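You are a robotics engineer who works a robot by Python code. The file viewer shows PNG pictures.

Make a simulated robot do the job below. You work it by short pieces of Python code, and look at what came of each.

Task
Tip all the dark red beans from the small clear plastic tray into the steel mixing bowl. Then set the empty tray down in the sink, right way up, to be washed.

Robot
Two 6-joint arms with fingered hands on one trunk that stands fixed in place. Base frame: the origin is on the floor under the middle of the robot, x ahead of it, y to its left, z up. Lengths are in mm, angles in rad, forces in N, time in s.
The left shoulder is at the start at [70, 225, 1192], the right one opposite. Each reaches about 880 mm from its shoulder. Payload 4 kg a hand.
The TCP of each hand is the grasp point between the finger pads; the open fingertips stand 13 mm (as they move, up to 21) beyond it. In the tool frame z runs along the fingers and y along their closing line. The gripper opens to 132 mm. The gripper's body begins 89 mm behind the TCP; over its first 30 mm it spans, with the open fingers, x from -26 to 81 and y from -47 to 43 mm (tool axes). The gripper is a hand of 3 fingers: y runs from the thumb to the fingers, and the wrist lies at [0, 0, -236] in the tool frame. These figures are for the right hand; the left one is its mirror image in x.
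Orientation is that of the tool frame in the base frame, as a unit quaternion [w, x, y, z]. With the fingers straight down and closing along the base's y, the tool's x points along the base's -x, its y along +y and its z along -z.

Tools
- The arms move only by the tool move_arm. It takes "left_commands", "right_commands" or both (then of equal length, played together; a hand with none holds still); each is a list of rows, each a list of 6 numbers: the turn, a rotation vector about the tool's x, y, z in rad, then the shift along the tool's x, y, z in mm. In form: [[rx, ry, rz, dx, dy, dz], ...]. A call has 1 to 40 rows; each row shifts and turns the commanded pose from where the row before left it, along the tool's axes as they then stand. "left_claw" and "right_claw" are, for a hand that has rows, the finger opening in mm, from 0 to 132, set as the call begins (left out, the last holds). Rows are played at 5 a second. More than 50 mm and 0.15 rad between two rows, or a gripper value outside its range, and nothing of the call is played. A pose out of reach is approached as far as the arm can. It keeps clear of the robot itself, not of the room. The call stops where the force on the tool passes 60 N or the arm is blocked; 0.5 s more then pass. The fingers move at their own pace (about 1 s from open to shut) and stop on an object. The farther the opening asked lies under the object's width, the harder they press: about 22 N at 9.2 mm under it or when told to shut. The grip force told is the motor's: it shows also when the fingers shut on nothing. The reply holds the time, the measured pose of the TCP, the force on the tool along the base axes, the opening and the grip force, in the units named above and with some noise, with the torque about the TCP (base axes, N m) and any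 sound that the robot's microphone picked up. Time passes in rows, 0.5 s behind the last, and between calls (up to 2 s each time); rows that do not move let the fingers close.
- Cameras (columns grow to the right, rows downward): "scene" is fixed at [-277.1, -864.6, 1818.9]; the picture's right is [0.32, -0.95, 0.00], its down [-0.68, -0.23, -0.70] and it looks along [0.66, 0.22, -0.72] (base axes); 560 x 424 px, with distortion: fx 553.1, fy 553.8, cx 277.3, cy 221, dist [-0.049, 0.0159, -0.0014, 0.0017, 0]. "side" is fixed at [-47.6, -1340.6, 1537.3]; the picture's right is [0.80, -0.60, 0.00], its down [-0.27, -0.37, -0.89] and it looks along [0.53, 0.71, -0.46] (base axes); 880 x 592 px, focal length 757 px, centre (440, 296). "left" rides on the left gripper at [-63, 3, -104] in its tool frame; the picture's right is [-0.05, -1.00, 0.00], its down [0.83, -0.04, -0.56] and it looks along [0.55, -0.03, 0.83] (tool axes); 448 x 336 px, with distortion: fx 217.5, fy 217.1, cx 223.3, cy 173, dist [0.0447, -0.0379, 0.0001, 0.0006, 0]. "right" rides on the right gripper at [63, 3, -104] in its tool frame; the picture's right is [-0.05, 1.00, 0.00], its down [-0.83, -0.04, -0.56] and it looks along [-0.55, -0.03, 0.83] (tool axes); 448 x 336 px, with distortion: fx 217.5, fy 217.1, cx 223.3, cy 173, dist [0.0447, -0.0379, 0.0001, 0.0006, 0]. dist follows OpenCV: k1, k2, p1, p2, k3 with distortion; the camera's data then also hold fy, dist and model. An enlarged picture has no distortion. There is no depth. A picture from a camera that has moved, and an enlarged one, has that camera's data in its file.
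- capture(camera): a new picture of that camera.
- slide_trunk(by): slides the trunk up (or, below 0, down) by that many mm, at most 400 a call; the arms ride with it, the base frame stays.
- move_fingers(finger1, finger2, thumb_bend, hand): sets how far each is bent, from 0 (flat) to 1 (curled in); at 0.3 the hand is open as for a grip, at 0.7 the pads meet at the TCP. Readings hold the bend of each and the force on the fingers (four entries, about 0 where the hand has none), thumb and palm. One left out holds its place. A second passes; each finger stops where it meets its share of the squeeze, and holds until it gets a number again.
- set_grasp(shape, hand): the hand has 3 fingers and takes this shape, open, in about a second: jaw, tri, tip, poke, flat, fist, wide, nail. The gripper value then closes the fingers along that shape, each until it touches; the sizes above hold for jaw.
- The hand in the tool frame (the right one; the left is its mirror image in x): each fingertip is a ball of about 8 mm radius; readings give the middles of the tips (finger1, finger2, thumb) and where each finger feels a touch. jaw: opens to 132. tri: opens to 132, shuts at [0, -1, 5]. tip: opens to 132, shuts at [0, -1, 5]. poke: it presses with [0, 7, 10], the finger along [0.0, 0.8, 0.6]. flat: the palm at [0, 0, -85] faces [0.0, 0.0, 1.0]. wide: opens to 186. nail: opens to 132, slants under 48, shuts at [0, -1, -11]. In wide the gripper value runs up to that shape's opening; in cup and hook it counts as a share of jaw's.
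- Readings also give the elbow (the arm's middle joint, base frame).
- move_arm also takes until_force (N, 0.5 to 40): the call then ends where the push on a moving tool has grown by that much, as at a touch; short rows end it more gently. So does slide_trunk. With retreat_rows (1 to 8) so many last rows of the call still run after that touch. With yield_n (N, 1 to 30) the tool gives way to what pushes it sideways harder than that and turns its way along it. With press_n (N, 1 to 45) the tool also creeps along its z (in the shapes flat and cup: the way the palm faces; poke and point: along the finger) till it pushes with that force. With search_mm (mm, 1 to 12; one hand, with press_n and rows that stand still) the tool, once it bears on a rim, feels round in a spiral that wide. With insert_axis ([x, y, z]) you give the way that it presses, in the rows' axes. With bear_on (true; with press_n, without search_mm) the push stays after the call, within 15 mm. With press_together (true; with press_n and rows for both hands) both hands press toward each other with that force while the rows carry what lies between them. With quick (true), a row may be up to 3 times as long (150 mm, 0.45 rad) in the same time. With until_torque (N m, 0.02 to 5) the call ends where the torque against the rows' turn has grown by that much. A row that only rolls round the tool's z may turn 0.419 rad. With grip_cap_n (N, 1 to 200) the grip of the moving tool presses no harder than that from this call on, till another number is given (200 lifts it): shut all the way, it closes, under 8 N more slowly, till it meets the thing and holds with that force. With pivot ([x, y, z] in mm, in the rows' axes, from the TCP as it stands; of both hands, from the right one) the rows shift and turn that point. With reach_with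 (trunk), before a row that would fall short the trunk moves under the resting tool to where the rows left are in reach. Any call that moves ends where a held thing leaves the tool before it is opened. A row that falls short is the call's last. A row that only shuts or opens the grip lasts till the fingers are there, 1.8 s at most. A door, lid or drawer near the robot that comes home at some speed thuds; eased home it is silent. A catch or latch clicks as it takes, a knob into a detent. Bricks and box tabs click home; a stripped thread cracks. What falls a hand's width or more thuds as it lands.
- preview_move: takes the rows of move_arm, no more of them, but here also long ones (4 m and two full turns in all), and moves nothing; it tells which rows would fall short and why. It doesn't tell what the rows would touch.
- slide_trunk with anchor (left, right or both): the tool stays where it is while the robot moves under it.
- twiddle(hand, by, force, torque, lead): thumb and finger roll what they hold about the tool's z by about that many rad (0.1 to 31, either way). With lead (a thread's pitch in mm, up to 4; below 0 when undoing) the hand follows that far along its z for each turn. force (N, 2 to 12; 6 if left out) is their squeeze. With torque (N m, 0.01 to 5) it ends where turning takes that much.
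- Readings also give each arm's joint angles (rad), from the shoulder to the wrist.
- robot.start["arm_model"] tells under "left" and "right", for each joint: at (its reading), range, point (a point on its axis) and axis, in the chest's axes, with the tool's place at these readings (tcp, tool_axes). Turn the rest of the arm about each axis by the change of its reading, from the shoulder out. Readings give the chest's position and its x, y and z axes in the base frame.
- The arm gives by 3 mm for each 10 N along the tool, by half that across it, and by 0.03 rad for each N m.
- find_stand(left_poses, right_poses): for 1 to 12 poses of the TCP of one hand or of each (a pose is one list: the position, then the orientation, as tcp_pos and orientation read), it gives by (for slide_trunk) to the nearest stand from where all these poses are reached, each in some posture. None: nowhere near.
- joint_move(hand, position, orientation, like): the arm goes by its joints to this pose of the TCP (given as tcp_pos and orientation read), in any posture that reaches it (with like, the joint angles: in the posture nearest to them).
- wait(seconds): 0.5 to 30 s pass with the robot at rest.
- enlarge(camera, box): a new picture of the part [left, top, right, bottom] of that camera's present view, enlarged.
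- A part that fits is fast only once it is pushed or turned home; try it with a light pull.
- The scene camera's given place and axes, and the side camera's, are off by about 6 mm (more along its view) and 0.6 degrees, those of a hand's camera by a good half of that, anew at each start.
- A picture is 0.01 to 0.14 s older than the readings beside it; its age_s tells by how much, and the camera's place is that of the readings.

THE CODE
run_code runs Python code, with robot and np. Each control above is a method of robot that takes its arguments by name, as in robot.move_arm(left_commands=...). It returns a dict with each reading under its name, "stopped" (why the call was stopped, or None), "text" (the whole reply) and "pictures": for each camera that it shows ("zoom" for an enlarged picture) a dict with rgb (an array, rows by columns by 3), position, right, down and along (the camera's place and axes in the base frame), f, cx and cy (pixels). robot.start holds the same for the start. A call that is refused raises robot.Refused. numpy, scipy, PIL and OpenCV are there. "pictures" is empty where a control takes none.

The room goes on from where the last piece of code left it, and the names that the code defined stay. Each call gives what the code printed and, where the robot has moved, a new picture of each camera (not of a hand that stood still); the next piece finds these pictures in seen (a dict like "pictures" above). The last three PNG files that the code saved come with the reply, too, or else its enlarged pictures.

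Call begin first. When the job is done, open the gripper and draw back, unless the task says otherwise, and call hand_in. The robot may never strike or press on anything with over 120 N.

Request:
begin()

```text
The code runs in /workdir/runs/start0.
time: 0.0
left_tcp_pos: [547.7, 225.3, 1239.3]
left_orientation: [-0.001, 0.0, 1.0, 0.0]
left_contact_force: [-0.5, -0.2, 0.1]
left_wrist_torque: [-0.03, 0.03, 0.0]
left_gripper_width: 132.0
left_grip_force: 0.0
left_shape: jaw
left_bend: [0.3, 0.3, 0.3]
left_finger forces: [0.0, 0.1, 0.0, 0.0, 0.0, 0.0]
left_fingertips: [[-11.8, 74.2, 5.3], [12.1, 73.2, 5.0], [0.4, -74.5, 3.9]]
left_joint angles: [2.819, 0.0, 0.0, 1.347, 0.0, -1.454, 1.571]
left_elbow: [199.3, 226.0, 1488.2]
right_tcp_pos: [547.3, -224.8, 1241.4]
right_orientation: [-0.001, 0.0, 1.0, 0.0]
right_contact_force: [0.8, -0.5, 1.2]
right_wrist_torque: [0.0, 0.02, 0.0]
right_gripper_width: 131.7
right_grip_force: 0.1
right_shape: jaw
right_bend: [0.3, 0.3, 0.3]
right_finger forces: [0.1, 0.1, 0.0, 0.0, 0.0, 0.1]
right_fingertips: [[11.6, 74.5, 5.3], [-12.1, 72.8, 5.3], [0.2, -75.4, 3.5]]
right_joint angles: [2.819, 0.0, 0.0, 1.344, 0.0, -1.457, -1.571]
right_elbow: [201.2, -227.2, 1488.2]
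trunk travel left (down, up): [-725.0, 115.0]
chest position: [21.7, -0.4, 1191.5]
chest axes: [[0.9998, 0.0, -0.0191], [0.0, 1.0, 0.0], [0.0191, 0.0, 0.9998]]
at 0 s; pictures: scene, right, left, side
```

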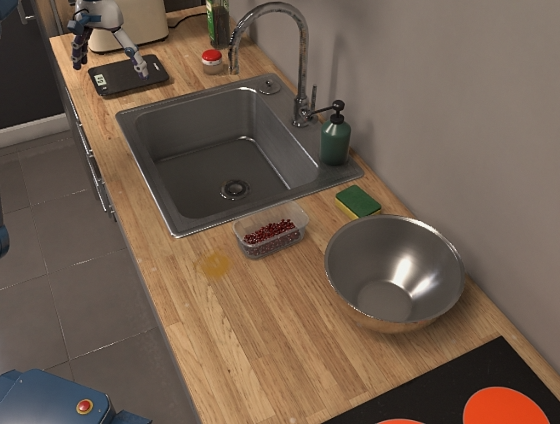

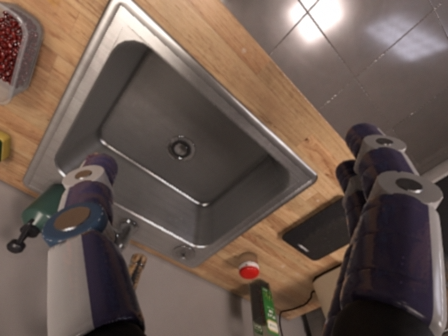

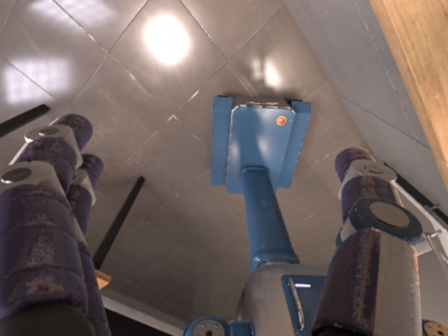

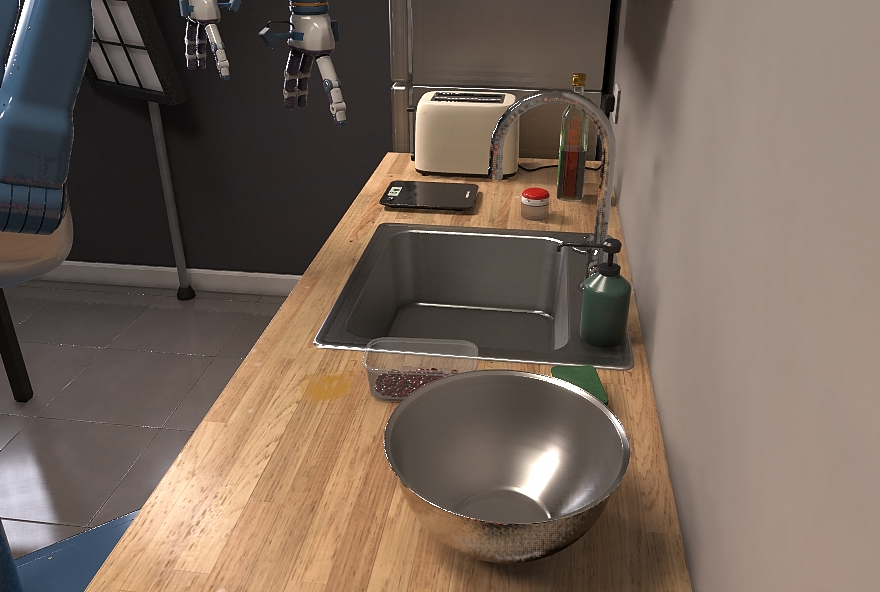

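```python
import numpy as np, cv2
from PIL import Image
print(robot.start.keys())
for k,v in robot.start['pictures'].items():
    print(k,{a:b for a,b in v.items() if a!='rgb'})
print(robot.start['arm_model'])
z1=robot.enlarge(camera='scene',box=[215,180,335,275])
z2=robot.enlarge(camera='side',box=[340,315,500,420])
z3=robot.enlarge(camera='scene',box=[305,195,485,345])
for z in (z1,z2,z3):
    print({a:b for a,b in z['pictures']['zoom'].items() if a!='rgb'}, z['pictures']['zoom']['rgb'].shape)
```

```text
dict_keys(['stopped', 'text', 'time', 'left_tcp_pos', 'left_orientation', 'left_contact_force', 'left_wrist_torque', 'left_gripper_width', 'left_grip_force', 'left_shape', 'left_bend', 'left_finger forces', 'left_fingertips', 'left_joint angles', 'left_elbow', 'right_tcp_pos', 'right_orientation', 'right_contact_force', 'right_wrist_torque', 'right_gripper_width', 'right_grip_force', 'right_shape', 'right_bend', 'right_finger forces', 'right_fingertips', 'right_joint angles', 'right_elbow', 'trunk travel left (down, up)', 'chest position', 'chest axes', 'pictures', 'arm_model'])
scene {'position': array([-277.1, -864.6, 1818.9]), 'right': array([ 0.3223, -0.9466,  0.    ]), 'down': array([-0.6797, -0.2314, -0.696 ]), 'along': array([ 0.6589,  0.2243, -0.718 ]), 'f': 553.1, 'cx': 277.3, 'cy': 221.0, 'fy': 553.8, 'dist': array([-0.049 ,  0.0159, -0.0014,  0.0017,  0.    ]), 'model': 'radial', 'age_s': 0.024}
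right {'position': array([ 484.4, -221.7, 1344.5]), 'right': array([5.180e-02, 9.986e-01, 1.000e-04]), 'down': array([ 0.8321, -0.0432,  0.553 ]), 'along': array([ 0.5523, -0.0286, -0.8332]), 'f': 217.5, 'cx': 223.3, 'cy': 173.0, 'fy': 217.1, 'dist': array([ 0.0447, -0.0379,  0.0001,  0.0006,  0.    ]), 'model': 'radial', 'age_s': 0.038}
left {'position': array([ 611. ,  229.2, 1342.7]), 'right': array([ 5.220e-02, -9.987e-01, -4.000e-04]), 'down': array([-0.8305, -0.0437,  0.5555]), 'along': array([-0.5547, -0.0287, -0.8316]), 'f': 217.5, 'cx': 223.3, 'cy': 173.0, 'fy': 217.1, 'dist': array([ 0.0447, -0.0379,  0.0001,  0.0006,  0.    ]), 'model': 'radial', 'age_s': 0.038}
side {'position': array([  -47.6, -1340.6,  1537.3]), 'right': array([ 0.8017, -0.5978,  0.    ]), 'down': array([-0.2723, -0.3652, -0.8902]), 'along': array([ 0.5321,  0.7137, -0.4555]), 'f': 757.2, 'cx': 440.0, 'cy': 296.0, 'age_s': 0.029}
{'left': {'at': [2.81888, 0.0, 0.0, 1.34827, 0.0, -1.45299, 1.5708], 'range': [[-1.15192, 2.96706], [-0.40143, 2.56563], [0.0, 0.0], [0.03491, 2.51327], [-2.86234, 2.86234], [-2.00713, 2.00713], [-3.00197, 3.00197]], 'point': [[47.2, 155.0, 1.4], [47.2, 225.0, 1.4], [76.1, 225.0, 93.7], [172.3, 225.0, 300.2], [276.0, 225.0, 321.9], [491.1, 225.0, 304.4], [493.1, 225.0, 249.4]], 'axis': [[0.0, -1.0, 0.0], [-0.9543, 0.0, 0.299], [0.0, 0.0, 0.0], [0.0, 1.0, 0.0], [-0.9967, 0.0, 0.081], [0.0, -1.0, 0.0], [-0.0367, 0.0, 0.9993]], 'slides': [False, False, False, False, False, False, False], 'tcp': [499.8, 225.0, 68.2], 'tool_axes': [[-0.9993, 0.0, -0.0367], [0.0, 1.0, 0.0], [0.0367, 0.0, -0.9993]]}, 'right': {'at': [2.81888, 0.0, 0.0, 1.3446, 0.0, -1.45665, -1.5708], 'range': [[-1.15192, 2.96706], [-0.40143, 2.56563], [0.0, 0.0], [0.03491, 2.51327], [-2.86234, 2.86234],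 [-2.00713, 2.00713], [-3.00197, 3.00197]], 'point': [[47.2, -155.0, 1.3], [47.2, -225.0, 1.3], [76.1, -225.0, 93.7], [172.3, -225.0, 300.2], [275.8, -225.0, 322.2], [491.1, -225.0, 305.5], [493.1, -225.0, 250.6]], 'axis': [[0.0, -1.0, 0.0], [0.9543, 0.0, -0.2989], [0.0, 0.0, 0.0], [0.0, 1.0, 0.0], [0.997, 0.0, -0.0773], [0.0, -1.0, 0.0], [0.0367, 0.0, -0.9993]], 'slides': [False, False, False, False, False, False, False], 'tcp': [499.7, -225.0, 69.4], 'tool_axes': [[-0.9993, 0.0, -0.0367], [0.0, 1.0, 0.0], [0.0367, 0.0, -0.9993]]}}
{'position': array([-277.1, -864.6, 1818.9]), 'right': array([ 0.3223, -0.9466,  0.    ]), 'down': array([-0.6797, -0.2314, -0.696 ]), 'along': array([ 0.6589,  0.2243, -0.718 ]), 'f': 2443.9, 'cx': 290.2, 'cy': 181.0, 'age_s': 0.024} (420, 560, 3)
{'position': array([  -47.6, -1340.6,  1537.3]), 'right': array([ 0.8017, -0.5978,  0.    ]), 'down': array([-0.2723, -0.3652, -0.8902]), 'along': array([ 0.5321,  0.7137, -0.4555]), 'f': 4164.5, 'cx': 550.0, 'cy': -97.2, 'age_s': 0.029} (592, 880, 3)
{'position': array([-277.1, -864.6, 1818.9]), 'right': array([ 0.3223, -0.9466,  0.    ]), 'down': array([-0.6797, -0.2314, -0.696 ]), 'along': array([ 0.6589,  0.2243, -0.718 ]), 'f': 1538.5, 'cx': -49.6, 'cy': 72.1, 'age_s': 0.024} (420, 560, 3)
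at 0 s; pictures: 002_zoom.png, 003_zoom.png, 004_zoom.png
```

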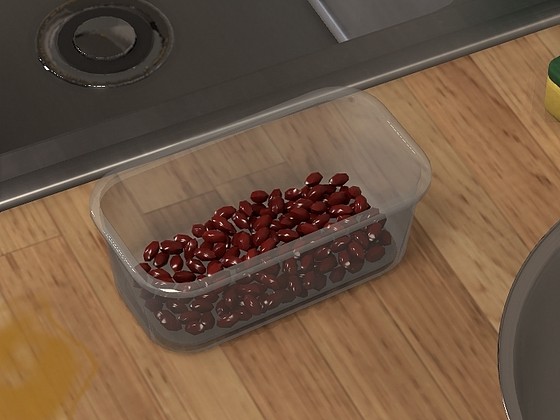

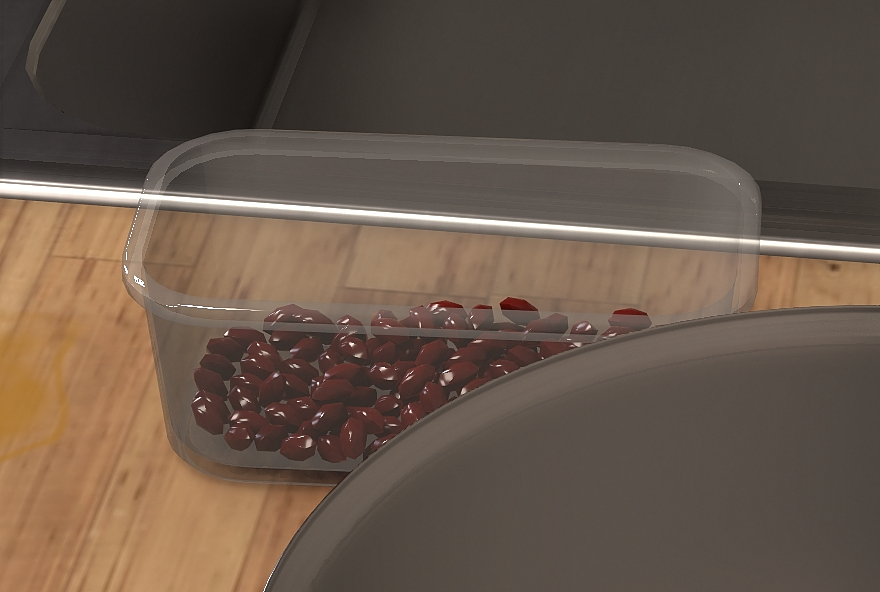

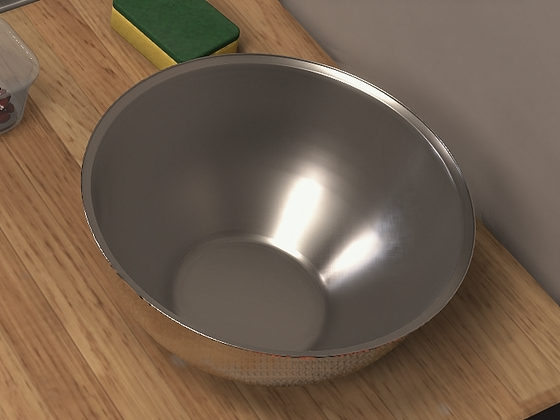

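```python
from scipy.spatial.transform import Rotation as Rot
from scipy.optimize import least_squares
np.set_printoptions(precision=3,suppress=True)
def KD(c):
    K=np.array([[c['f'],0,c['cx']],[0,c.get('fy',c['f']),c['cy']],[0,0,1.]])
    return K,np.array(c.get('dist',np.zeros(5)),float)
def ray(c,uv):
    K,D=KD(c)
    p=cv2.undistortPoints(np.array([[uv]],float),K,D)[0,0]
    d=c['right']*p[0]+c['down']*p[1]+c['along']
    return np.array(c['position'],float),d/np.linalg.norm(d)
def proj(c,P):
    P=np.atleast_2d(np.array(P,float))-c['position']
    Q=np.stack([P@c['right'],P@c['down'],P@c['along']],1)
    K,D=KD(c)
    return cv2.projectPoints(Q,np.zeros(3),np.zeros(3),K,D)[0][:,0]
def atz(c,uv,z):
    o,d=ray(c,uv); return o+d*(z-o[2])/d[2]
def tri(*obs):
    A=np.zeros((3,3));b=np.zeros(3);rs=[]
    for c,uv in obs:
        o,d=ray(c,uv);M=np.eye(3)-np.outer(d,d);A+=M;b+=M@o;rs.append((o,M))
    P=np.linalg.solve(A,b)
    return P,[round(np.linalg.norm(M@(P-o)),1) for o,M in rs]
S0=robot.start['pictures']
sc,sd,rc=S0['scene'],S0['side'],S0['right']
print('sink corner near-front',tri((sc,(174,237)),(sd,(314,344)),(rc,(119,-3))))
print('sink corner far-front',tri((sc,(116,113)),(sd,(380,224)),(rc,(317,177))))
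print('sink corner near-back',tri((sc,(363,174)),(sd,(633,367)),(rc,(23,181))))
print('drain',tri((sc,(235,188)),(rc,(181,148))))
print('stain',tri((sc,(215,264)),(sd,(328,386))))
print('red lid',tri((sc,(211,54)),(sd,(536,192)),(rc,(249,272))))
print('soap top',tri((sc,(338,103)),(sd,(612,243)),(rc,(15,246))))
print('spout',tri((sc,(234,72)),(sd,(497,179))))
Z1,Z2,Z3=[z['pictures']['zoom'] for z in (z1,z2,z3)]
# bowl rim fit
b3=[(82,185),(100,122),(160,73),(240,54),(330,66),(410,108),(462,170),(476,230),(455,295),(400,338),(310,357),(230,347),(150,307),(100,247)]
bs=[(384,440),(400,402),(450,377),(500,370),(560,379),(610,409),(630,452),(610,497),(560,519),(510,524),(450,512),(403,482)]
def res(p):
    return [np.linalg.norm(atz(c,u,p[2])[:2]-p[:2])-p[3] for c,us in ((Z3,b3),(sd,bs)) for u in us]
r=least_squares(res,[500,-800,1000,130]);print('bowl',r.x,np.std(r.fun))
t1=[(91,205),(100,182),(140,163),(250,118),(325,88),(360,90),(395,125),(430,165),(425,192),(380,216),(260,264),(185,295),(150,291),(120,255)]
t2=[(124,262),(140,195),(170,148),(240,129),(450,135),(680,146),(745,170),(761,205),(755,290),(450,331),(220,322),(150,305)]
def sdbox(P,p):
    c,s=np.cos(p[3]),np.sin(p[3]);d=P[:2]-p[:2]
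    q=np.abs([c*d[0]+s*d[1],-s*d[0]+c*d[1]])-np.array([p[4],p[5]])/2+p[6]
    return np.linalg.norm(np.maximum(q,0))+min(max(q),0)-p[6]
def res(p):
    return [sdbox(atz(c,u,p[2]),p) for c,us in ((Z1,t1),(Z2,t2)) for u in us]
r=least_squares(res,[500,-600,950,-0.7,150,90,20]);print('tray',r.x,np.std(r.fun))
```

```text
sink corner near-front (array([ 429.52 , -378.253,  912.304]), [np.float64(4.1), np.float64(11.3), np.float64(7.6)])
sink corner far-front (array([779.743, -24.402, 928.499]), [np.float64(9.2), np.float64(10.1), np.float64(3.6)])
sink corner near-back (array([ 775.464, -729.476,  910.657]), [np.float64(3.0), np.float64(2.1), np.float64(4.9)])
drain (array([ 787.735, -370.249,  745.175]), [np.float64(5.1), np.float64(5.1)])
stain (array([ 378.155, -502.149,  920.797]), [np.float64(5.9), np.float64(5.9)])
red lid (array([1088.183, -180.877,  973.765]), [np.float64(8.4), np.float64(3.4), np.float64(6.1)])
soap top (array([ 810.918, -639.051, 1076.965]), [np.float64(6.0), np.float64(4.0), np.float64(3.7)])
spout (array([ 784.289, -393.488, 1125.069]), [np.float64(4.2), np.float64(4.2)])
bowl [ 403.9   -859.16  1034.576  129.576] 2.9078651928819346
tray [ 485.774 -587.349  972.445   -0.693  161.084   90.858   24.967] 4.141764972180485
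at 0 s; pictures: none, as the robot has not moved
```

```python
U=np.array([1,-1,0])/2**.5; V=np.array([1,1,0])/2**.5; Zv=np.array([0,0,1.])
def uvz(u,v,z): return U*u+V*v+Zv*z
def touv(P): P=np.array(P); return np.array([P@U,P@V,P[2]])
AM=robot.start['arm_model']['right']
chest=np.array(robot.start['chest position']); CA=np.array(robot.start['chest axes']).T
def fk(q,chest_=None):
    ch=chest if chest_ is None else chest_
    R=np.eye(3);t=np.zeros(3);pts=[]
    for i in range(7):
        a=np.array(AM['axis'][i]);p=np.array(AM['point'][i]);pts.append(ch+CA@(R@p+t))
        if i==2: continue
        Ri=Rot.from_rotvec(a/np.linalg.norm(a)*(q[i]-AM['at'][i])).as_matrix()
        t=t+R@(p-Ri@p);R=R@Ri
    return ch+CA@(R@np.array(AM['tcp'])+t), CA@R@np.array(AM['tool_axes']).T, pts
print(fk(robot.start['right_joint angles'])[:2], robot.start['right_tcp_pos'])
lo=np.array([r[0] for r in AM['range']]);hi=np.array([r[1] for r in AM['range']])
idx=[0,1,3,4,5,6]
def ik(P,R,q0,chest_=None):
    def f(x):
        q=np.zeros(7);q[idx]=x;p,r,_=fk(q,chest_)
        return np.r_[p-P,200*Rot.from_matrix(r@R.T).as_rotvec()]
    r=least_squares(f,np.clip(np.array(q0)[idx],lo[idx]+1e-3,hi[idx]-1e-3),bounds=(lo[idx],hi[idx]))
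    q=np.zeros(7);q[idx]=r.x;return q,np.linalg.norm(r.fun)
def graspR(a,s,camtop):
    z=a*np.sin(s)-Zv*np.cos(s); x=a*np.cos(s)+Zv*np.sin(s)
    if not camtop: x=-x
    return np.stack([x,np.cross(z,x),z],1)
def rz(a): return Rot.from_rotvec([0,0,a]).as_matrix()
def q2R(q): return Rot.from_quat([q[1],q[2],q[3],q[0]]).as_matrix()
def R2q(R): q=Rot.from_matrix(R).as_quat(); return [q[3],q[0],q[1],q[2]]
bowl=np.array([404,-859,1035.])
for camtop in (0,1):
  s=np.radians(35)
  Rg=graspR(U,s,camtop)
  q=np.array(robot.start['right_joint angles']); 
  if camtop:q[6]=1.57
  qg,e=ik(np.array([486,-587,955.])-10*U,Rg,q);print('camtop',camtop,'grasp',qg,round(e,1),touv(fk(qg)[2][3]))
  qs,e=ik(uvz(780,200,790),graspR(rz(0.4)@U,s,camtop),qg);print('  sink',qs,round(e,1),touv(fk(qs)[2][3]))
  for side in (1,-1):
    for yaw in ((-60,-90) if side==-1 and 0 else (0,-30,-60) if side==-1 else (-30,0,30)):
      Y=rz(np.radians(yaw))
      d=Y@(U+side*V)/2**.5; ax=np.cross(Zv,d)
      lip=Y@(U*80+side*V*36+Zv*17)
      q=qg;print('  side',side,'yaw',yaw)
      for th in (0,45,80,120):
        T=Rot.from_rotvec(ax*np.radians(th)).as_matrix()
        P=bowl+Zv*(80 if th==0 else 20)-T@lip
        q,e=ik(P,T@Y@Rg,q);print('     ',th,q,round(e,1))
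```

```text
(array([ 522.678, -225.4  , 1251.589]), array([[-1.   , -0.   ,  0.018],
       [-0.   ,  1.   ,  0.   ],
       [-0.018, -0.   , -1.   ]])) [547.3, -224.8, 1241.4]
camtop 0 grasp [ 2.967  1.505  0.     1.894 -2.155 -1.221 -0.277] 17.0 [ 459.283 -314.747 1207.688]
  sink [ 2.967  2.434  0.     1.826 -2.818 -0.669 -0.92 ] 151.2 [ 347.302 -268.164  945.312]
  side 1 yaw -30
      0 [ 2.967  1.227  0.     1.062 -1.642 -1.392 -0.652] 55.3
      45 [ 2.004  0.904  0.     0.187 -0.858 -1.716 -1.395] 15.9
      80 [ 1.88   0.801  0.     0.187 -1.102 -1.851 -1.7  ] 105.7
      120 [ 1.589  0.713  0.     0.187 -1.541 -1.872 -2.328] 177.2
  side 1 yaw 0
      0 [ 2.967  1.299  0.     0.557 -1.136 -1.336 -1.784] 61.6
      45 [ 2.588  1.077  0.     0.75  -1.374 -1.477 -1.614] 0.0
      80 [ 1.854  0.805  0.     0.187 -1.198 -1.67  -2.023] 37.4
      120 [ 1.57   0.691  0.     0.187 -1.576 -1.713 -2.311] 85.1
  side 1 yaw 30
      0 [ 2.967  1.379  0.     0.316 -0.838 -1.37  -2.559] 6.4
      45 [ 2.967  1.275  0.     0.861 -1.677 -1.361 -2.113] 4.1
      80 [ 2.433  0.97   0.     0.88  -1.714 -1.425 -1.985] 0.0
      120 [ 1.791  0.726  0.     0.564 -1.791 -1.571 -2.087] 0.0
  side -1 yaw 0
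      0 [ 2.967  1.241  0.     0.865 -1.261 -1.292 -1.44 ] 67.3
      45 [ 2.359  1.224  0.     0.187 -0.218 -1.704 -1.725] 21.7
      80 [ 2.512  1.343  0.     0.187 -0.037 -1.822 -1.404] 115.4
      120 [ 1.705  1.464  0.     0.187  1.39  -1.882 -0.812] 189.9
  side -1 yaw -30
      0 [ 2.967  1.206  0.     1.235 -1.703 -1.288 -0.464] 20.3
      45 [ 2.967  1.311  0.     0.668 -0.838 -1.369 -0.985] 0.9
      80 [ 2.464  1.36   0.     0.187  0.126 -1.64  -1.085] 46.9
      120 [ 2.967  1.644  0.     0.216  0.177 -1.628 -0.751] 98.3
  side -1 yaw -60
      0 [ 2.347  0.861  0.     0.761 -1.178 -1.251 -0.178] 0.0
      45 [ 2.967  1.273  0.     0.864 -1.093 -1.134 -0.269] 3.8
      80 [ 2.967  1.413  0.     0.44  -0.411 -1.293 -0.67 ] 13.4
      120 [ 2.967  1.663  0.     0.228  0.222 -1.453 -0.794] 5.7
camtop 1 grasp [ 2.967  1.505  0.     1.894 -2.155 -1.221  2.865] 17.0 [ 459.277 -314.761 1207.609]
  sink [ 2.967  2.434  0.     1.826 -2.818 -0.669  2.222] 151.2 [ 347.258 -268.131  945.265]
  side 1 yaw -30
      0 [ 2.967  1.227  0.     1.062 -1.642 -1.392  2.49 ] 55.3
      45 [ 2.004  0.904  0.     0.187 -0.858 -1.717  1.747] 15.8
      80 [ 1.88   0.801  0.     0.187 -1.102 -1.852  1.442] 105.6
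      120 [ 1.589  0.713  0.     0.187 -1.541 -1.872  0.814] 177.1
  side 1 yaw 0
      0 [ 2.967  1.299  0.     0.557 -1.136 -1.336  1.357] 61.7
      45 [ 2.589  1.078  0.     0.751 -1.375 -1.477  1.528] 0.0
      80 [ 1.854  0.805  0.     0.187 -1.198 -1.67   1.119] 37.3
      120 [ 1.571  0.691  0.     0.187 -1.576 -1.713  0.83 ] 85.1
  side 1 yaw 30
      0 [ 2.967  1.379  0.     0.315 -0.838 -1.37   0.582] 6.4
      45 [ 2.967  1.275  0.     0.861 -1.677 -1.362  1.028] 4.1
      80 [ 2.434  0.971  0.     0.88  -1.715 -1.425  1.157] 0.0
      120 [ 1.792  0.726  0.     0.565 -1.792 -1.571  1.056] 0.0
  side -1 yaw 0
      0 [ 2.967  1.241  0.     0.865 -1.261 -1.293  1.702] 67.4
      45 [ 2.359  1.224  0.     0.187 -0.218 -1.704  1.417] 21.6
      80 [ 2.512  1.343  0.     0.187 -0.037 -1.822  1.738] 115.3
      120 [ 1.707  1.464  0.     0.187  1.388 -1.882  2.33 ] 189.9
  side -1 yaw -30
      0 [ 2.967  1.206  0.     1.236 -1.703 -1.288  2.678] 20.3
      45 [ 2.967  1.311  0.     0.668 -0.838 -1.369  2.157] 1.0
      80 [ 2.464  1.36   0.     0.187  0.126 -1.64   2.057] 46.8
      120 [ 2.967  1.644  0.     0.216  0.177 -1.629  2.391] 98.3
  side -1 yaw -60
      0 [ 2.348  0.861  0.     0.761 -1.178 -1.251  2.964] 0.0
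      45 [ 2.967  1.273  0.     0.864 -1.093 -1.134  2.873] 3.9
      80 [ 2.967  1.413  0.     0.441 -0.411 -1.293  2.472] 13.4
      120 [ 2.967  1.662  0.     0.228  0.222 -1.453  2.347] 5.6
at 0 s; pictures: none, as the robot has not moved
```

```python
log=[]
def show(r,keys=('time','right_tcp_pos','right_orientation','right_contact_force','right_wrist_torque','right_gripper_width','right_grip_force','right_joint angles')):
    log.append({k:v for k,v in r.items() if k!='pictures'})
    print('stopped:',r['stopped']); 
    for k in keys: print('  ',k,r.get(k))
    print('   uvz',touv(r['right_tcp_pos']))
    for l in r['text'].split('\n'):
        if 'sound' in l.lower() or 'short' in l.lower() or 'heard' in l.lower(): print('  !!',l)
r=robot.slide_trunk(by=105); print(r['text']); show(r)
cmdP=np.array(r['right_tcp_pos']);cmdR=q2R(r['right_orientation'])
def interp(P0,R0,P1,R1,step=25,astep=0.08):
    w=Rot.from_matrix(R0.T@R1).as_rotvec()
    n=max(1,int(np.ceil(max(np.linalg.norm(P1-P0)/step,np.linalg.norm(w)/astep))))
    return [(P0+(P1-P0)*k/n,R0@Rot.from_rotvec(w*k/n).as_matrix()) for k in range(1,n+1)]
def rows_of(poses,P=None,R=None):
    P=cmdP if P is None else P;R=cmdR if R is None else R
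    rows=[]
    for p,rr in poses:
        rows.append([float(x) for x in np.r_[Rot.from_matrix(R.T@rr).as_rotvec(),R.T@(p-P)]]);P,R=p,rr
    return rows
def play(poses,**kw):
    global cmdP,cmdR
    r=robot.move_arm(right_commands=rows_of(poses),**kw)
    if r['stopped'] is None: cmdP,cmdR=poses[-1][0].copy(),poses[-1][1].copy()
    else: cmdP=np.array(r['right_tcp_pos']);cmdR=q2R(r['right_orientation'])
    show(r)
    print('   err',np.array(r['right_tcp_pos'])-poses[-1][0],Rot.from_matrix(q2R(r['right_orientation'])@poses[-1][1].T).as_rotvec())
    return r
def path(*wps,step=25,astep=0.08):
    P,R=cmdP,cmdR;out=[]
    for p,rr in wps:
        out+=interp(P,R,np.array(p,float),rr,step,astep);P,R=np.array(p,float),rr
    return out
def prev(poses): print(robot.preview_move(right_commands=rows_of(poses))['text'])
pv=path((np.array([480,-520,1130.]),graspR(U,np.radians(0),0)))
print(len(pv));prev(pv)
```

```text
time: 1.8
left_tcp_pos: [549.2, 225.3, 1342.5]
left_orientation: [-0.002, 0.0, 1.0, 0.0]
left_contact_force: [-0.1, 0.4, 0.5]
left_wrist_torque: [0.0, -0.01, -0.01]
left_gripper_width: 132.0
left_grip_force: 0.2
left_shape: jaw
left_bend: [0.3, 0.3, 0.3]
left_finger forces: [0.0, 0.0, 0.0, 0.0, 0.0, 0.0]
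left_fingertips: [[-11.8, 74.2, 5.3], [12.1, 73.2, 5.0], [0.4, -74.5, 3.9]]
left_joint angles: [2.824, 0.0, 0.0, 1.363, -0.002, -1.447, 1.571]
left_elbow: [197.6, 226.4, 1593.6]
right_tcp_pos: [547.8, -224.5, 1344.0]
right_orientation: [-0.002, 0.0, 1.0, 0.0]
right_contact_force: [0.2, 0.1, -0.3]
right_wrist_torque: [-0.01, -0.01, 0.01]
right_gripper_width: 131.7
right_grip_force: 0.1
right_shape: jaw
right_bend: [0.3, 0.3, 0.3]
right_finger forces: [0.0, 0.1, 0.0, 0.1, 0.0, 0.1]
right_fingertips: [[11.6, 74.5, 5.3], [-12.1, 72.8, 5.3], [0.2, -75.4, 3.5]]
right_joint angles: [2.824, 0.0, 0.0, 1.358, 0.0, -1.45, -1.571]
right_elbow: [198.9, -225.5, 1595.3]
trunk travel left (down, up): [-830.0, 10.0]
chest position: [25.3, -0.0, 1297.4]
chest axes: [[0.9998, 0.0, -0.0196], [0.0, 1.0, 0.0], [0.0196, 0.0, 0.9998]]
stopped: None
   time 1.8
   right_tcp_pos [547.8, -224.5, 1344.0]
   right_orientation [-0.002, 0.0, 1.0, 0.0]
   right_contact_force [0.2, 0.1, -0.3]
   right_wrist_torque [-0.01, -0.01, 0.01]
   right_gripper_width 131.7
   right_grip_force 0.1
   right_joint angles [2.824, 0.0, 0.0, 1.358, 0.0, -1.45, -1.571]
   uvz [ 546.099  228.608 1344.   ]
15
every row is in reach
right fingertips at the last pose, as now bent (base frame): [[522.0, -460.0, 1126.0], [539.0, -477.0, 1126.0], [425.0, -574.0, 1127.0]]
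at 2 s; pictures: scene, right, left, side
```

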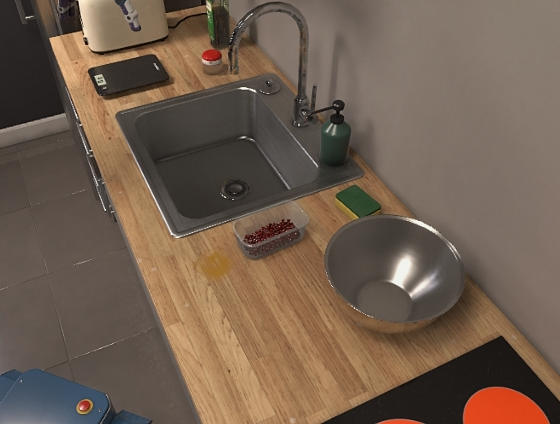

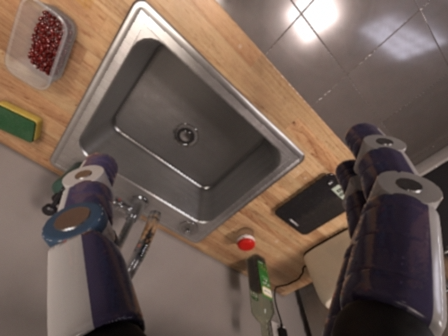

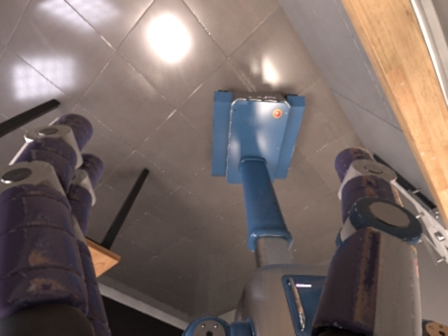

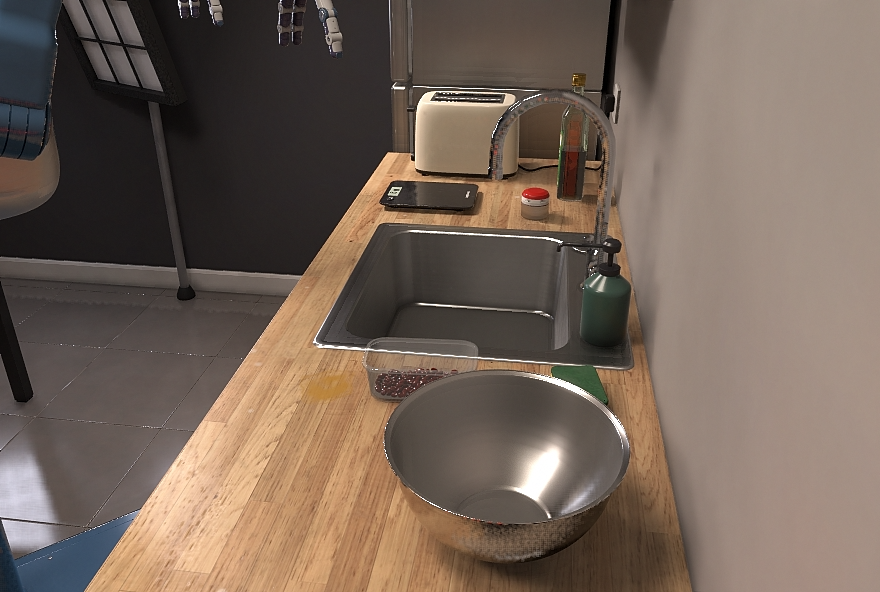

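```python
views=[('r0',S0['right']),('r1',seen['right'])]
R0=graspR(U,0,0)
r=play(path((uvz(640,170,1180),R0)))
c=robot.capture(camera='right')['pictures']['right'];views.append(('r2',c));Image.fromarray(c['rgb']).resize((896,672),Image.BICUBIC).save('r2.png')
r=play(path((np.array([470,-550,1110.]),R0)))
c=robot.capture(camera='right')['pictures']['right'];views.append(('r3',c));Image.fromarray(c['rgb']).resize((896,672),Image.BICUBIC).save('r3.png')
```

```text
stopped: None
   time 5.0
   right_tcp_pos [569.5, -332.2, 1180.1]
   right_orientation [0.001, 0.382, 0.924, -0.001]
   right_contact_force [-0.3, 1.1, -0.3]
   right_wrist_torque [-0.02, 0.03, -0.01]
   right_gripper_width 131.7
   right_grip_force 0.1
   right_joint angles [2.623, 0.298, 0.0, 1.534, -0.295, -1.068, -0.799]
   uvz [ 637.598  167.796 1180.1  ]
   err [-3.256  0.14   0.1  ] [-0.003 -0.001  0.001]
stopped: None
   time 7.9
   right_tcp_pos [469.0, -552.4, 1110.1]
   right_orientation [-0.002, 0.381, 0.925, 0.002]
   right_contact_force [0.7, -0.1, 0.2]
   right_wrist_torque [-0.03, -0.01, 0.01]
   right_gripper_width 131.7
   right_grip_force 0.1
   right_joint angles [2.885, 1.141, 0.0, 1.543, -1.129, -1.311, -0.817]
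   uvz [ 722.239  -58.973 1110.1  ]
   err [-1.  -2.4  0.1] [0.005 0.002 0.004]
at 8 s; pictures: scene, right, side, r2.png, r3.png
```

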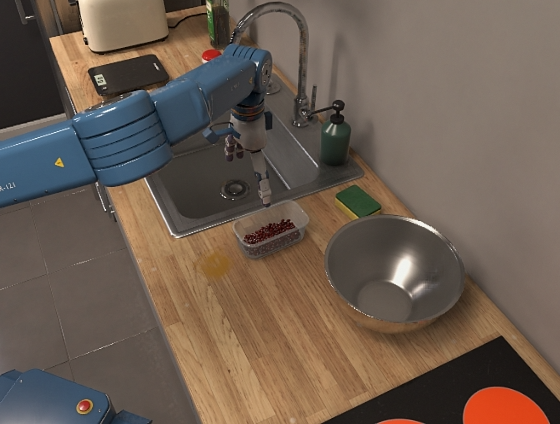

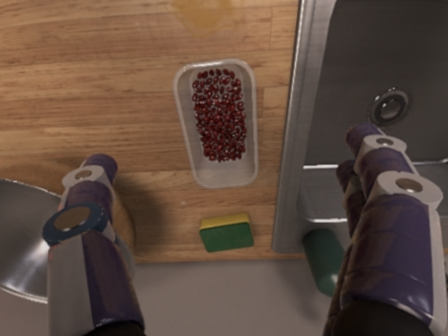

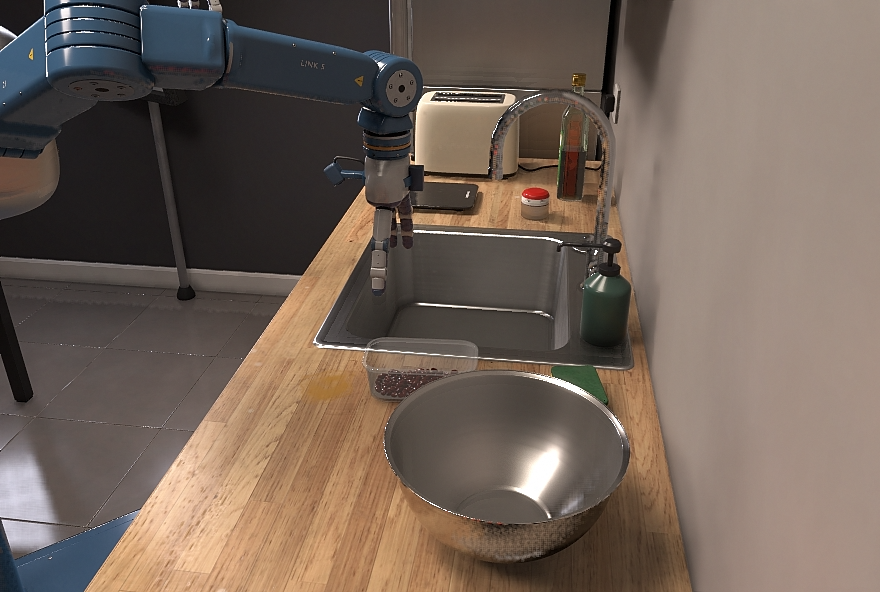

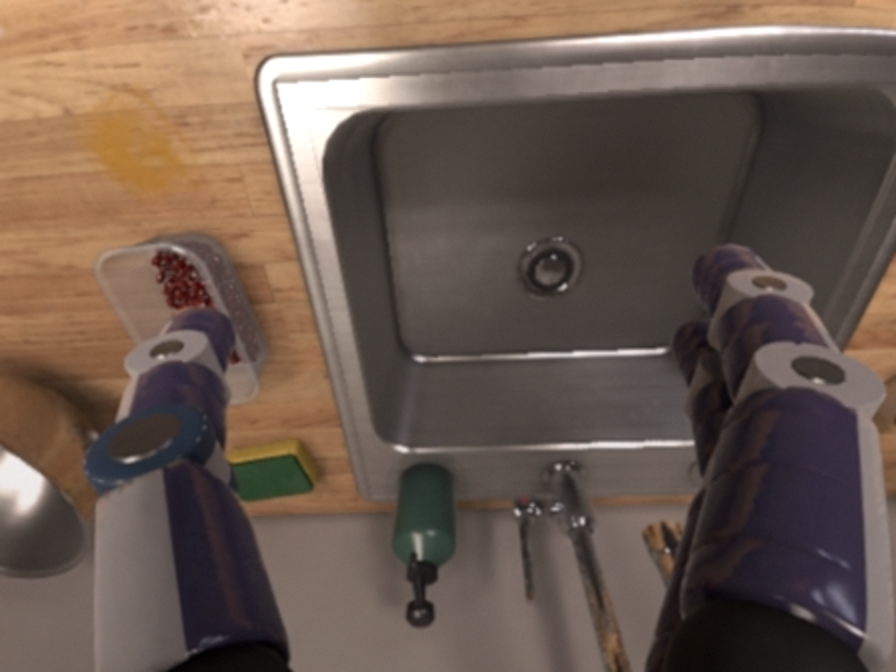

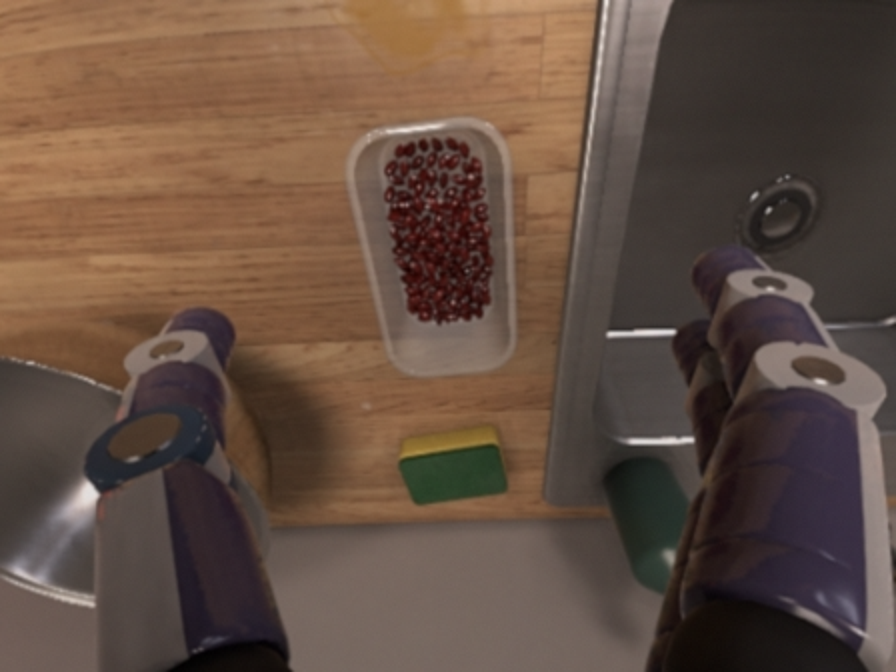

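```python
r0,r1,r2,r3=[v for k,v in views]
h=lambda L:[((u+.5)/2-.5,(v+.5)/2-.5) for u,v in L]
H=lambda p:h([p])[0]
z4=robot.enlarge(camera='right',box=[130,45,330,195]);Z4=z4['pictures']['zoom']
print({a:b for a,b in Z4.items() if a!='rgb'},Z4['rgb'].shape)
P,e=tri((r0,(181,148)),(r1,(186,134)),(r2,H((550,266))),(r3,H((780,213))));print('drain',touv(P),e)
P,e=tri((r2,H((133,145))),(sc,(215,264)),(sd,(328,386)));print('stain',touv(P),e)
P,e=tri((r2,H((362,499))),(r3,H((546,504))),(r1,(51,160)));print('sink back corner',touv(P),e)
P,e=tri((r2,H((260,60))),(r1,(140,1)),(sd,(314,344)));print('sink front corner',touv(P),e)
for p in [(335,150),(350,112),(500,100),(880,90),(385,440),(600,447)]: print('top',touv(atz(r2,H(p),914)))
for p in [(378,140),(400,110),(600,98),(755,100),(400,345),(420,360),(660,353)]: print('floor',touv(atz(r2,H(p),745)))
t3=h([(347,165),(358,138),(385,125),(430,120),(475,117),(500,133),(512,165),(515,250),(517,345),(505,368),(470,374),(420,377),(395,367),(385,345),(365,255)])
t2h=h([(96,268),(105,252),(135,244),(170,240),(120,325)])
t1h=[(20,4),(13,35),(7,62),(12,75),(35,87),(46,87)]
for zz in (965,972,980):
    def res(p): return [sdbox(atz(r3,u,zz),np.r_[p[:2],zz,p[2:]]) for u in t3]
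    r=least_squares(res,[500,-600,-0.7,150,90,20]);print(zz,r.x,np.std(r.fun))
def res(p): return [sdbox(atz(c,u,p[2]),p) for c,us in ((r3,t3),(r2,t2h),(r1,t1h)) for u in us]
r=least_squares(res,[500,-600,970,-0.7,150,90,20]);print('hand only',r.x,np.std(r.fun));tp=r.x
def res(p): return [sdbox(atz(c,u,p[2]),p) for c,us in ((r3,t3),(r2,t2h),(r1,t1h),(Z1,t1),(Z2,t2)) for u in us]
r=least_squares(res,[500,-600,970,-0.7,150,90,20]);print('all',r.x,np.std(r.fun))
for nm,c,us in (('scene',Z1,t1),('side',Z2,t2)):
    def res(p): return [sdbox(atz(c,u,972),np.r_[p[:2],972,p[2:]]) for u in us]
    r=least_squares(res,[500,-600,-0.7,150,90,20]);print(nm,r.x,np.std(r.fun))
```

```text
{'position': array([ 427.6, -506.7, 1213.4]), 'right': array([ 0.742,  0.67 , -0.   ]), 'down': array([ 0.56, -0.62,  0.55]), 'along': array([ 0.368, -0.408, -0.835]), 'f': 486.2, 'cx': 209.3, 'cy': 283.4, 'age_s': 0.044} (333, 448, 3)
drain [818.985 296.026 734.708] [np.float64(0.3), np.float64(1.4), np.float64(0.7), np.float64(1.1)]
stain [622.454 -78.645 912.605] [np.float64(2.0), np.float64(6.2), np.float64(7.2)]
sink back corner [1065.418   31.611  909.734] [np.float64(1.2), np.float64(3.5), np.float64(4.6)]
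sink front corner [570.422  36.099 910.325] [np.float64(3.5), np.float64(7.0), np.float64(10.5)]
top [634.253  79.919 914.   ]
top [608.974  96.26  914.   ]
top [606.9   207.857 914.   ]
top [611.799 487.634 914.   ]
top [953.827  76.925 914.   ]
top [977.719 333.502 914.   ]
floor [652.968  88.474 745.   ]
floor [624.822 116.507 745.   ]
floor [625.087 331.029 745.   ]
floor [635.35  496.717 745.   ]
floor [930.129  81.879 745.   ]
floor [959.015 109.216 745.   ]
floor [963.94  468.008 745.   ]
965 [ 497.275 -588.756   -0.721  162.667   89.198   23.836] 0.6655476552862786
972 [ 495.312 -586.444   -0.721  158.083   86.685   23.164] 0.6467922866075931
980 [ 493.068 -583.801   -0.721  152.844   83.812   22.397] 0.6253575795977201
hand only [ 496.369 -587.394  965.991   -0.71   162.52    87.717   25.482] 2.1326057026276173
all [ 493.165 -584.965  967.611   -0.706  162.027   88.851   24.911] 4.349759263297319
scene [ 491.684 -588.243   -0.719  157.412   87.904   20.716] 0.5675755363622266
side [ 480.379 -587.046   -0.717  161.941   95.674   27.544] 0.40703797631342364
at 8 s; pictures: 013_zoom.png
```

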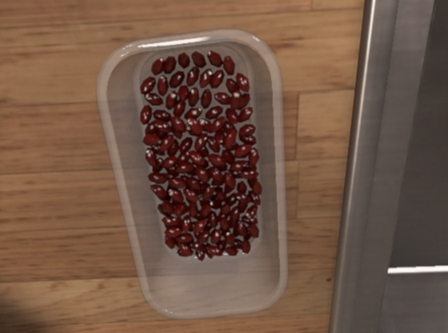

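```python
for l in log:
    chest=np.array(l['chest position']);CA=np.array(l['chest axes']).T
    p,R_,_=fk(l['right_joint angles']);print(np.array(l['right_tcp_pos'])-p,Rot.from_matrix(q2R(l['right_orientation'])@R_.T).as_rotvec(),chest,CA[:,2])
def res(x):
    global chest,CA
    chest=x[:3];CA=Rot.from_rotvec(x[3:]).as_matrix();o=[]
    for l in log:
        p,R_,_=fk(l['right_joint angles']);o+=list(np.array(l['right_tcp_pos'])-p)+list(200*Rot.from_matrix(q2R(l['right_orientation'])@R_.T).as_rotvec())
    return o
r=least_squares(res,[25,0,1297,0,0.02,0]);print(r.x,np.std(res(r.x)))
hi[1]=1.6
def margin(P,R):
    w=CA.T@(P-236*R[:,2]-chest)-np.array([47.2,-225,1.3]);return w
aT=rz(-0.72)@np.array([1,0,0.])
qn=np.array(log[-1]['right_joint angles'])
for sdeg in (30,40):
  s=np.radians(sdeg);Rg=graspR(aT,s,0);bT=np.cross(Zv,aT)
  Pg=np.array([496,-587,950.])-5*aT
  for dz in (0,50,100):
    qg,e=ik(Pg+Zv*dz,Rg,qn);print('s',sdeg,'grasp+',dz,qg,round(e,1))
  for phi in (45,):
    ph=np.radians(phi)
    for th in (0,30,45,60,80,100,120,130):
      out=[]
      for az in range(-30,61,10):   # azimuth of pour direction
        Y=rz(np.radians(az)-ph+0.72)
        d=Y@(aT*np.cos(ph)+bT*np.sin(ph));ax=np.cross(Zv,d)
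        lip=Y@(aT*78+bT*37+Zv*18)
        T=Rot.from_rotvec(ax*np.radians(th)).as_matrix()
        P=bowl+np.array([0,20,0])+Zv*max(0,100-th*1.1)-T@lip
        q,e=ik(P,T@Y@Rg,qg)
        out.append('%d:%s'%(az,'--------- ' if e>.5 else '%.2f/%.2f '%(q[0],q[3])))
      print(th,' '.join(out))
```

```text
[ 23.463   0.5   -11.012] [ 0.     0.019 -0.   ] [  25.3   -0.  1297.4] [0.02 0.   1.  ]
[ 19.773  -1.239 -10.884] [ 0.     0.018 -0.001] [  24.8    1.6 1295.9] [0.019 0.    1.   ]
[19.748 -2.033 -7.887] [ 0.001  0.017 -0.   ] [  25.2    2.  1295.9] [0.019 0.001 1.   ]
[  47.393    0.063 1295.235   -0.001    0.038    0.001] 0.3715694767403281
s 30 grasp+ 0 [ 2.739  1.571  0.     1.803 -2.215 -0.942 -0.316] 5.2
s 30 grasp+ 50 [ 2.895  1.571  0.     1.819 -2.126 -1.119 -0.406] 17.1
s 30 grasp+ 100 [ 2.967  1.471  0.     1.823 -1.996 -1.186 -0.431] 24.3
0 -30:---------  -20:---------  -10:---------  0:---------  10:---------  20:---------  30:---------  40:---------  50:---------  60:--------- 
30 -30:2.78/1.00  -20:---------  -10:---------  0:---------  10:---------  20:---------  30:---------  40:---------  50:---------  60:2.97/0.56 
45 -30:---------  -20:2.22/0.59  -10:2.45/0.80  0:2.66/0.93  10:2.91/1.02  20:---------  30:---------  40:---------  50:---------  60:--------- 
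60 -30:---------  -20:---------  -10:---------  0:2.04/0.51  10:2.32/0.81  20:2.55/0.98  30:2.83/1.11  40:---------  50:---------  60:--------- 
80 -30:---------  -20:---------  -10:---------  0:---------  10:---------  20:2.01/0.73  30:2.27/1.02  40:2.52/1.22  50:---------  60:--------- 
100 -30:---------  -20:---------  -10:---------  0:---------  10:---------  20:---------  30:1.84/0.79  40:2.08/1.12  50:2.30/1.34  60:--------- 
120 -30:---------  -20:---------  -10:---------  0:---------  10:---------  20:---------  30:---------  40:1.71/0.91  50:1.90/1.21  60:2.06/1.42 
130 -30:---------  -20:---------  -10:---------  0:---------  10:---------  20:---------  30:---------  40:1.52/0.74  50:1.71/1.09  60:1.84/1.32 
s 40 grasp+ 0 [ 2.646  1.571  0.     1.892 -2.557 -0.935 -0.022] 11.1
s 40 grasp+ 50 [ 2.804  1.571  0.     1.924 -2.429 -1.105 -0.147] 25.9
s 40 grasp+ 100 [ 2.967  1.566  0.     1.937 -2.309 -1.255 -0.261] 34.9
0 -30:---------  -20:---------  -10:---------  0:---------  10:---------  20:---------  30:---------  40:---------  50:---------  60:--------- 
30 -30:---------  -20:---------  -10:---------  0:---------  10:---------  20:---------  30:---------  40:---------  50:---------  60:--------- 
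45 -30:2.45/0.85  -20:2.69/1.01  -10:---------  0:---------  10:---------  20:---------  30:---------  40:---------  50:---------  60:--------- 
60 -30:---------  -20:1.86/0.28  -10:2.27/0.74  0:2.51/0.95  10:2.77/1.10  20:---------  30:---------  40:---------  50:---------  60:--------- 
80 -30:---------  -20:---------  -10:---------  0:---------  10:2.09/0.76  20:2.35/1.04  30:2.62/1.22  40:---------  50:---------  60:--------- 
100 -30:---------  -20:---------  -10:---------  0:---------  10:---------  20:1.86/0.72  30:2.12/1.08  40:2.35/1.31  50:2.79/1.49  60:--------- 
120 -30:---------  -20:---------  -10:---------  0:---------  10:---------  20:---------  30:1.74/0.82  40:1.95/1.17  50:2.14/1.40  60:2.41/1.57 
130 -30:---------  -20:---------  -10:---------  0:---------  10:---------  20:---------  30:1.53/0.62  40:1.77/1.05  50:1.93/1.32  60:2.09/1.51
at 8 s; pictures: none, as the robot has not moved
```

```python
for sdeg in (15,20,25):
  s=np.radians(sdeg);Rg=graspR(aT,s,0);bT=np.cross(Zv,aT)
  Pg=np.array([496,-587,950.])
  for dz in (0,25,50,100):
    qg,e=ik(Pg+Zv*dz,Rg,qn);print('s',sdeg,'grasp+',dz,qg,round(e,1))
  for phi in (40,):
    ph=np.radians(phi)
    for th in (15,30,45,60,80,100,120,130):
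      out=[]
      for az in range(-10,81,10):
        Y=rz(np.radians(az)-ph+0.72)
        d=Y@(aT*np.cos(ph)+bT*np.sin(ph));ax=np.cross(Zv,d)
        lip=Y@(aT*73+bT*37+Zv*18)
        T=Rot.from_rotvec(ax*np.radians(th)).as_matrix()
        P=bowl+np.array([0,20,0])+Zv*max(10,100-th*1.1)-T@lip
        q,e=ik(P,T@Y@Rg,qn)
        out.append('%d:%s'%(az,'--------- ' if e>.5 else '%.2f/%.2f '%(q[0],q[3])))
      print(th,' '.join(out))
```

```text
s 15 grasp+ 0 [ 2.465  1.167  0.     1.579 -1.444 -0.694 -0.647] 0.0
s 15 grasp+ 25 [ 2.587  1.227  0.     1.604 -1.494 -0.81  -0.657] 0.0
s 15 grasp+ 50 [ 2.707  1.282  0.     1.623 -1.536 -0.926 -0.672] 0.0
s 15 grasp+ 100 [ 2.917  1.359  0.     1.644 -1.582 -1.135 -0.706] 0.0
15 -10:---------  0:---------  10:---------  20:2.80/0.62  30:2.37/0.36  40:---------  50:---------  60:---------  70:---------  80:--------- 
30 -10:2.08/0.32  0:2.25/0.47  10:2.35/0.53  20:2.41/0.56  30:2.43/0.55  40:2.40/0.51  50:2.29/0.41  60:---------  70:---------  80:--------- 
45 -10:---------  0:---------  10:---------  20:1.98/0.34  30:2.26/0.59  40:2.43/0.72  50:2.58/0.80  60:2.72/0.85  70:2.86/0.87  80:2.97/0.86 
60 -10:---------  0:---------  10:---------  20:---------  30:2.00/0.52  40:2.27/0.80  50:2.49/0.97  60:2.76/1.09  70:---------  80:--------- 
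80 -10:---------  0:---------  10:---------  20:---------  30:---------  40:1.94/0.74  50:2.18/1.03  60:2.42/1.22  70:---------  80:--------- 
100 -10:---------  0:---------  10:---------  20:---------  30:---------  40:1.56/0.47  50:1.87/0.94  60:2.07/1.20  70:2.28/1.39  80:--------- 
120 -10:---------  0:---------  10:---------  20:---------  30:---------  40:---------  50:1.49/0.66  60:1.70/1.02  70:1.84/1.25  80:1.97/1.40 
130 -10:---------  0:---------  10:---------  20:---------  30:---------  40:---------  50:1.13/0.22  60:1.49/0.86  70:1.63/1.11  80:1.72/1.27 
s 20 grasp+ 0 [ 2.543  1.268  0.     1.662 -1.72  -0.726 -0.476] 0.0
s 20 grasp+ 25 [ 2.703  1.372  0.     1.688 -1.768 -0.886 -0.533] 0.0
s 20 grasp+ 50 [ 2.949  1.571  0.     1.708 -1.888 -1.145 -0.619] 0.3
s 20 grasp+ 100 [ 2.967  1.426  0.     1.701 -1.735 -1.166 -0.629] 6.9
15 -10:---------  0:---------  10:---------  20:---------  30:2.88/0.58  40:---------  50:---------  60:---------  70:---------  80:--------- 
30 -10:2.53/0.70  0:2.64/0.75  10:2.72/0.76  20:2.76/0.75  30:2.75/0.71  40:2.67/0.63  50:2.49/0.50  60:---------  70:---------  80:--------- 
45 -10:---------  0:---------  10:2.13/0.46  20:2.34/0.65  30:2.50/0.76  40:2.65/0.82  50:2.79/0.86  60:2.92/0.87  70:---------  80:--------- 
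60 -10:---------  0:---------  10:---------  20:1.90/0.37  30:2.23/0.73  40:2.45/0.91  50:2.69/1.04  60:---------  70:---------  80:--------- 
80 -10:---------  0:---------  10:---------  20:---------  30:1.78/0.49  40:2.10/0.89  50:2.33/1.12  60:2.62/1.29  70:---------  80:--------- 
100 -10:---------  0:---------  10:---------  20:---------  30:---------  40:1.76/0.72  50:2.00/1.07  60:2.20/1.30  70:2.50/1.46  80:--------- 
120 -10:---------  0:---------  10:---------  20:---------  30:---------  40:---------  50:1.64/0.86  60:1.82/1.15  70:1.96/1.35  80:--------- 
130 -10:---------  0:---------  10:---------  20:---------  30:---------  40:---------  50:1.43/0.67  60:1.62/1.02  70:1.74/1.24  80:1.85/1.38 
s 25 grasp+ 0 [ 2.64   1.409  0.     1.735 -1.981 -0.812 -0.368] 0.0
s 25 grasp+ 25 [ 2.85   1.571  0.     1.751 -2.027 -1.036 -0.494] 3.5
s 25 grasp+ 50 [ 2.926  1.571  0.     1.754 -1.995 -1.122 -0.527] 8.2
s 25 grasp+ 100 [ 2.967  1.444  0.     1.752 -1.855 -1.162 -0.54 ] 15.0
15 -10:---------  0:---------  10:---------  20:---------  30:---------  40:2.20/0.19  50:---------  60:---------  70:---------  80:--------- 
30 -10:2.88/0.90  0:---------  10:---------  20:---------  30:---------  40:---------  50:2.68/0.55  60:---------  70:---------  80:--------- 
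45 -10:1.87/0.19  0:2.26/0.58  10:2.45/0.72  20:2.61/0.82  30:2.77/0.88  40:2.93/0.90  50:---------  60:---------  70:---------  80:--------- 
60 -10:---------  0:---------  10:---------  20:2.19/0.67  30:2.42/0.87  40:2.65/1.00  50:2.97/1.09  60:---------  70:---------  80:--------- 
80 -10:---------  0:---------  10:---------  20:---------  30:1.99/0.72  40:2.25/1.01  50:2.50/1.20  60:---------  70:---------  80:--------- 
100 -10:---------  0:---------  10:---------  20:---------  30:1.44/0.19  40:1.91/0.89  50:2.13/1.17  60:2.36/1.37  70:---------  80:--------- 
120 -10:---------  0:---------  10:---------  20:---------  30:---------  40:1.52/0.58  50:1.77/1.01  60:1.94/1.27  70:2.11/1.45  80:--------- 
130 -10:---------  0:---------  10:---------  20:---------  30:---------  40:---------  50:1.58/0.87  60:1.74/1.15  70:1.86/1.35  80:---------
at 8 s; pictures: none, as the robot has not moved
```

```python
s=np.radians(18);Rg=graspR(aT,s,0);Ct=np.array([496,-587,968.])
# resync the commanded pose with the measured one
cmdP=cmdP+np.array([-1.5,-1.8,0])
pv=path((Ct+Zv*55+aT*5,Rg),step=15,astep=0.05);prev(pv)
print(ik(*pv[-1],qn))
r=play(pv)
r4=robot.capture(camera='right')['pictures']['right']
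Image.fromarray(r4['rgb']).resize((896,672),Image.BICUBIC).save('r4.png')
z=robot.enlarge(camera='side',box=[320,240,520,420]);Image.fromarray(z['pictures']['zoom']['rgb']).save('s4.png')
```

```text
every row is in reach
right fingertips at the last pose, as now bent (base frame): [[542.0, -527.0, 1016.0], [559.0, -542.0, 1023.0], [452.0, -646.0, 1020.0]]
(array([ 2.868,  1.398,  0.   ,  1.666, -1.688, -1.06 , -0.647]), np.float64(3.660960872242291e-13))
stopped: None
   time 10.7
   right_tcp_pos [500.0, -589.7, 1024.3]
   right_orientation [0.138, 0.348, 0.925, -0.056]
   right_contact_force [-0.2, 0.6, -0.1]
   right_wrist_torque [0.03, 0.0, -0.02]
   right_gripper_width 131.7
   right_grip_force 0.1
   right_joint angles [2.817, 1.335, 0.0, 1.653, -1.625, -1.019, -0.648]
   uvz [ 770.534  -63.427 1024.3  ]
   err [0.241 0.597 1.3  ] [ 0.004  0.016 -0.001]
at 11 s; pictures: scene, right, side, r4.png, s4.png
```

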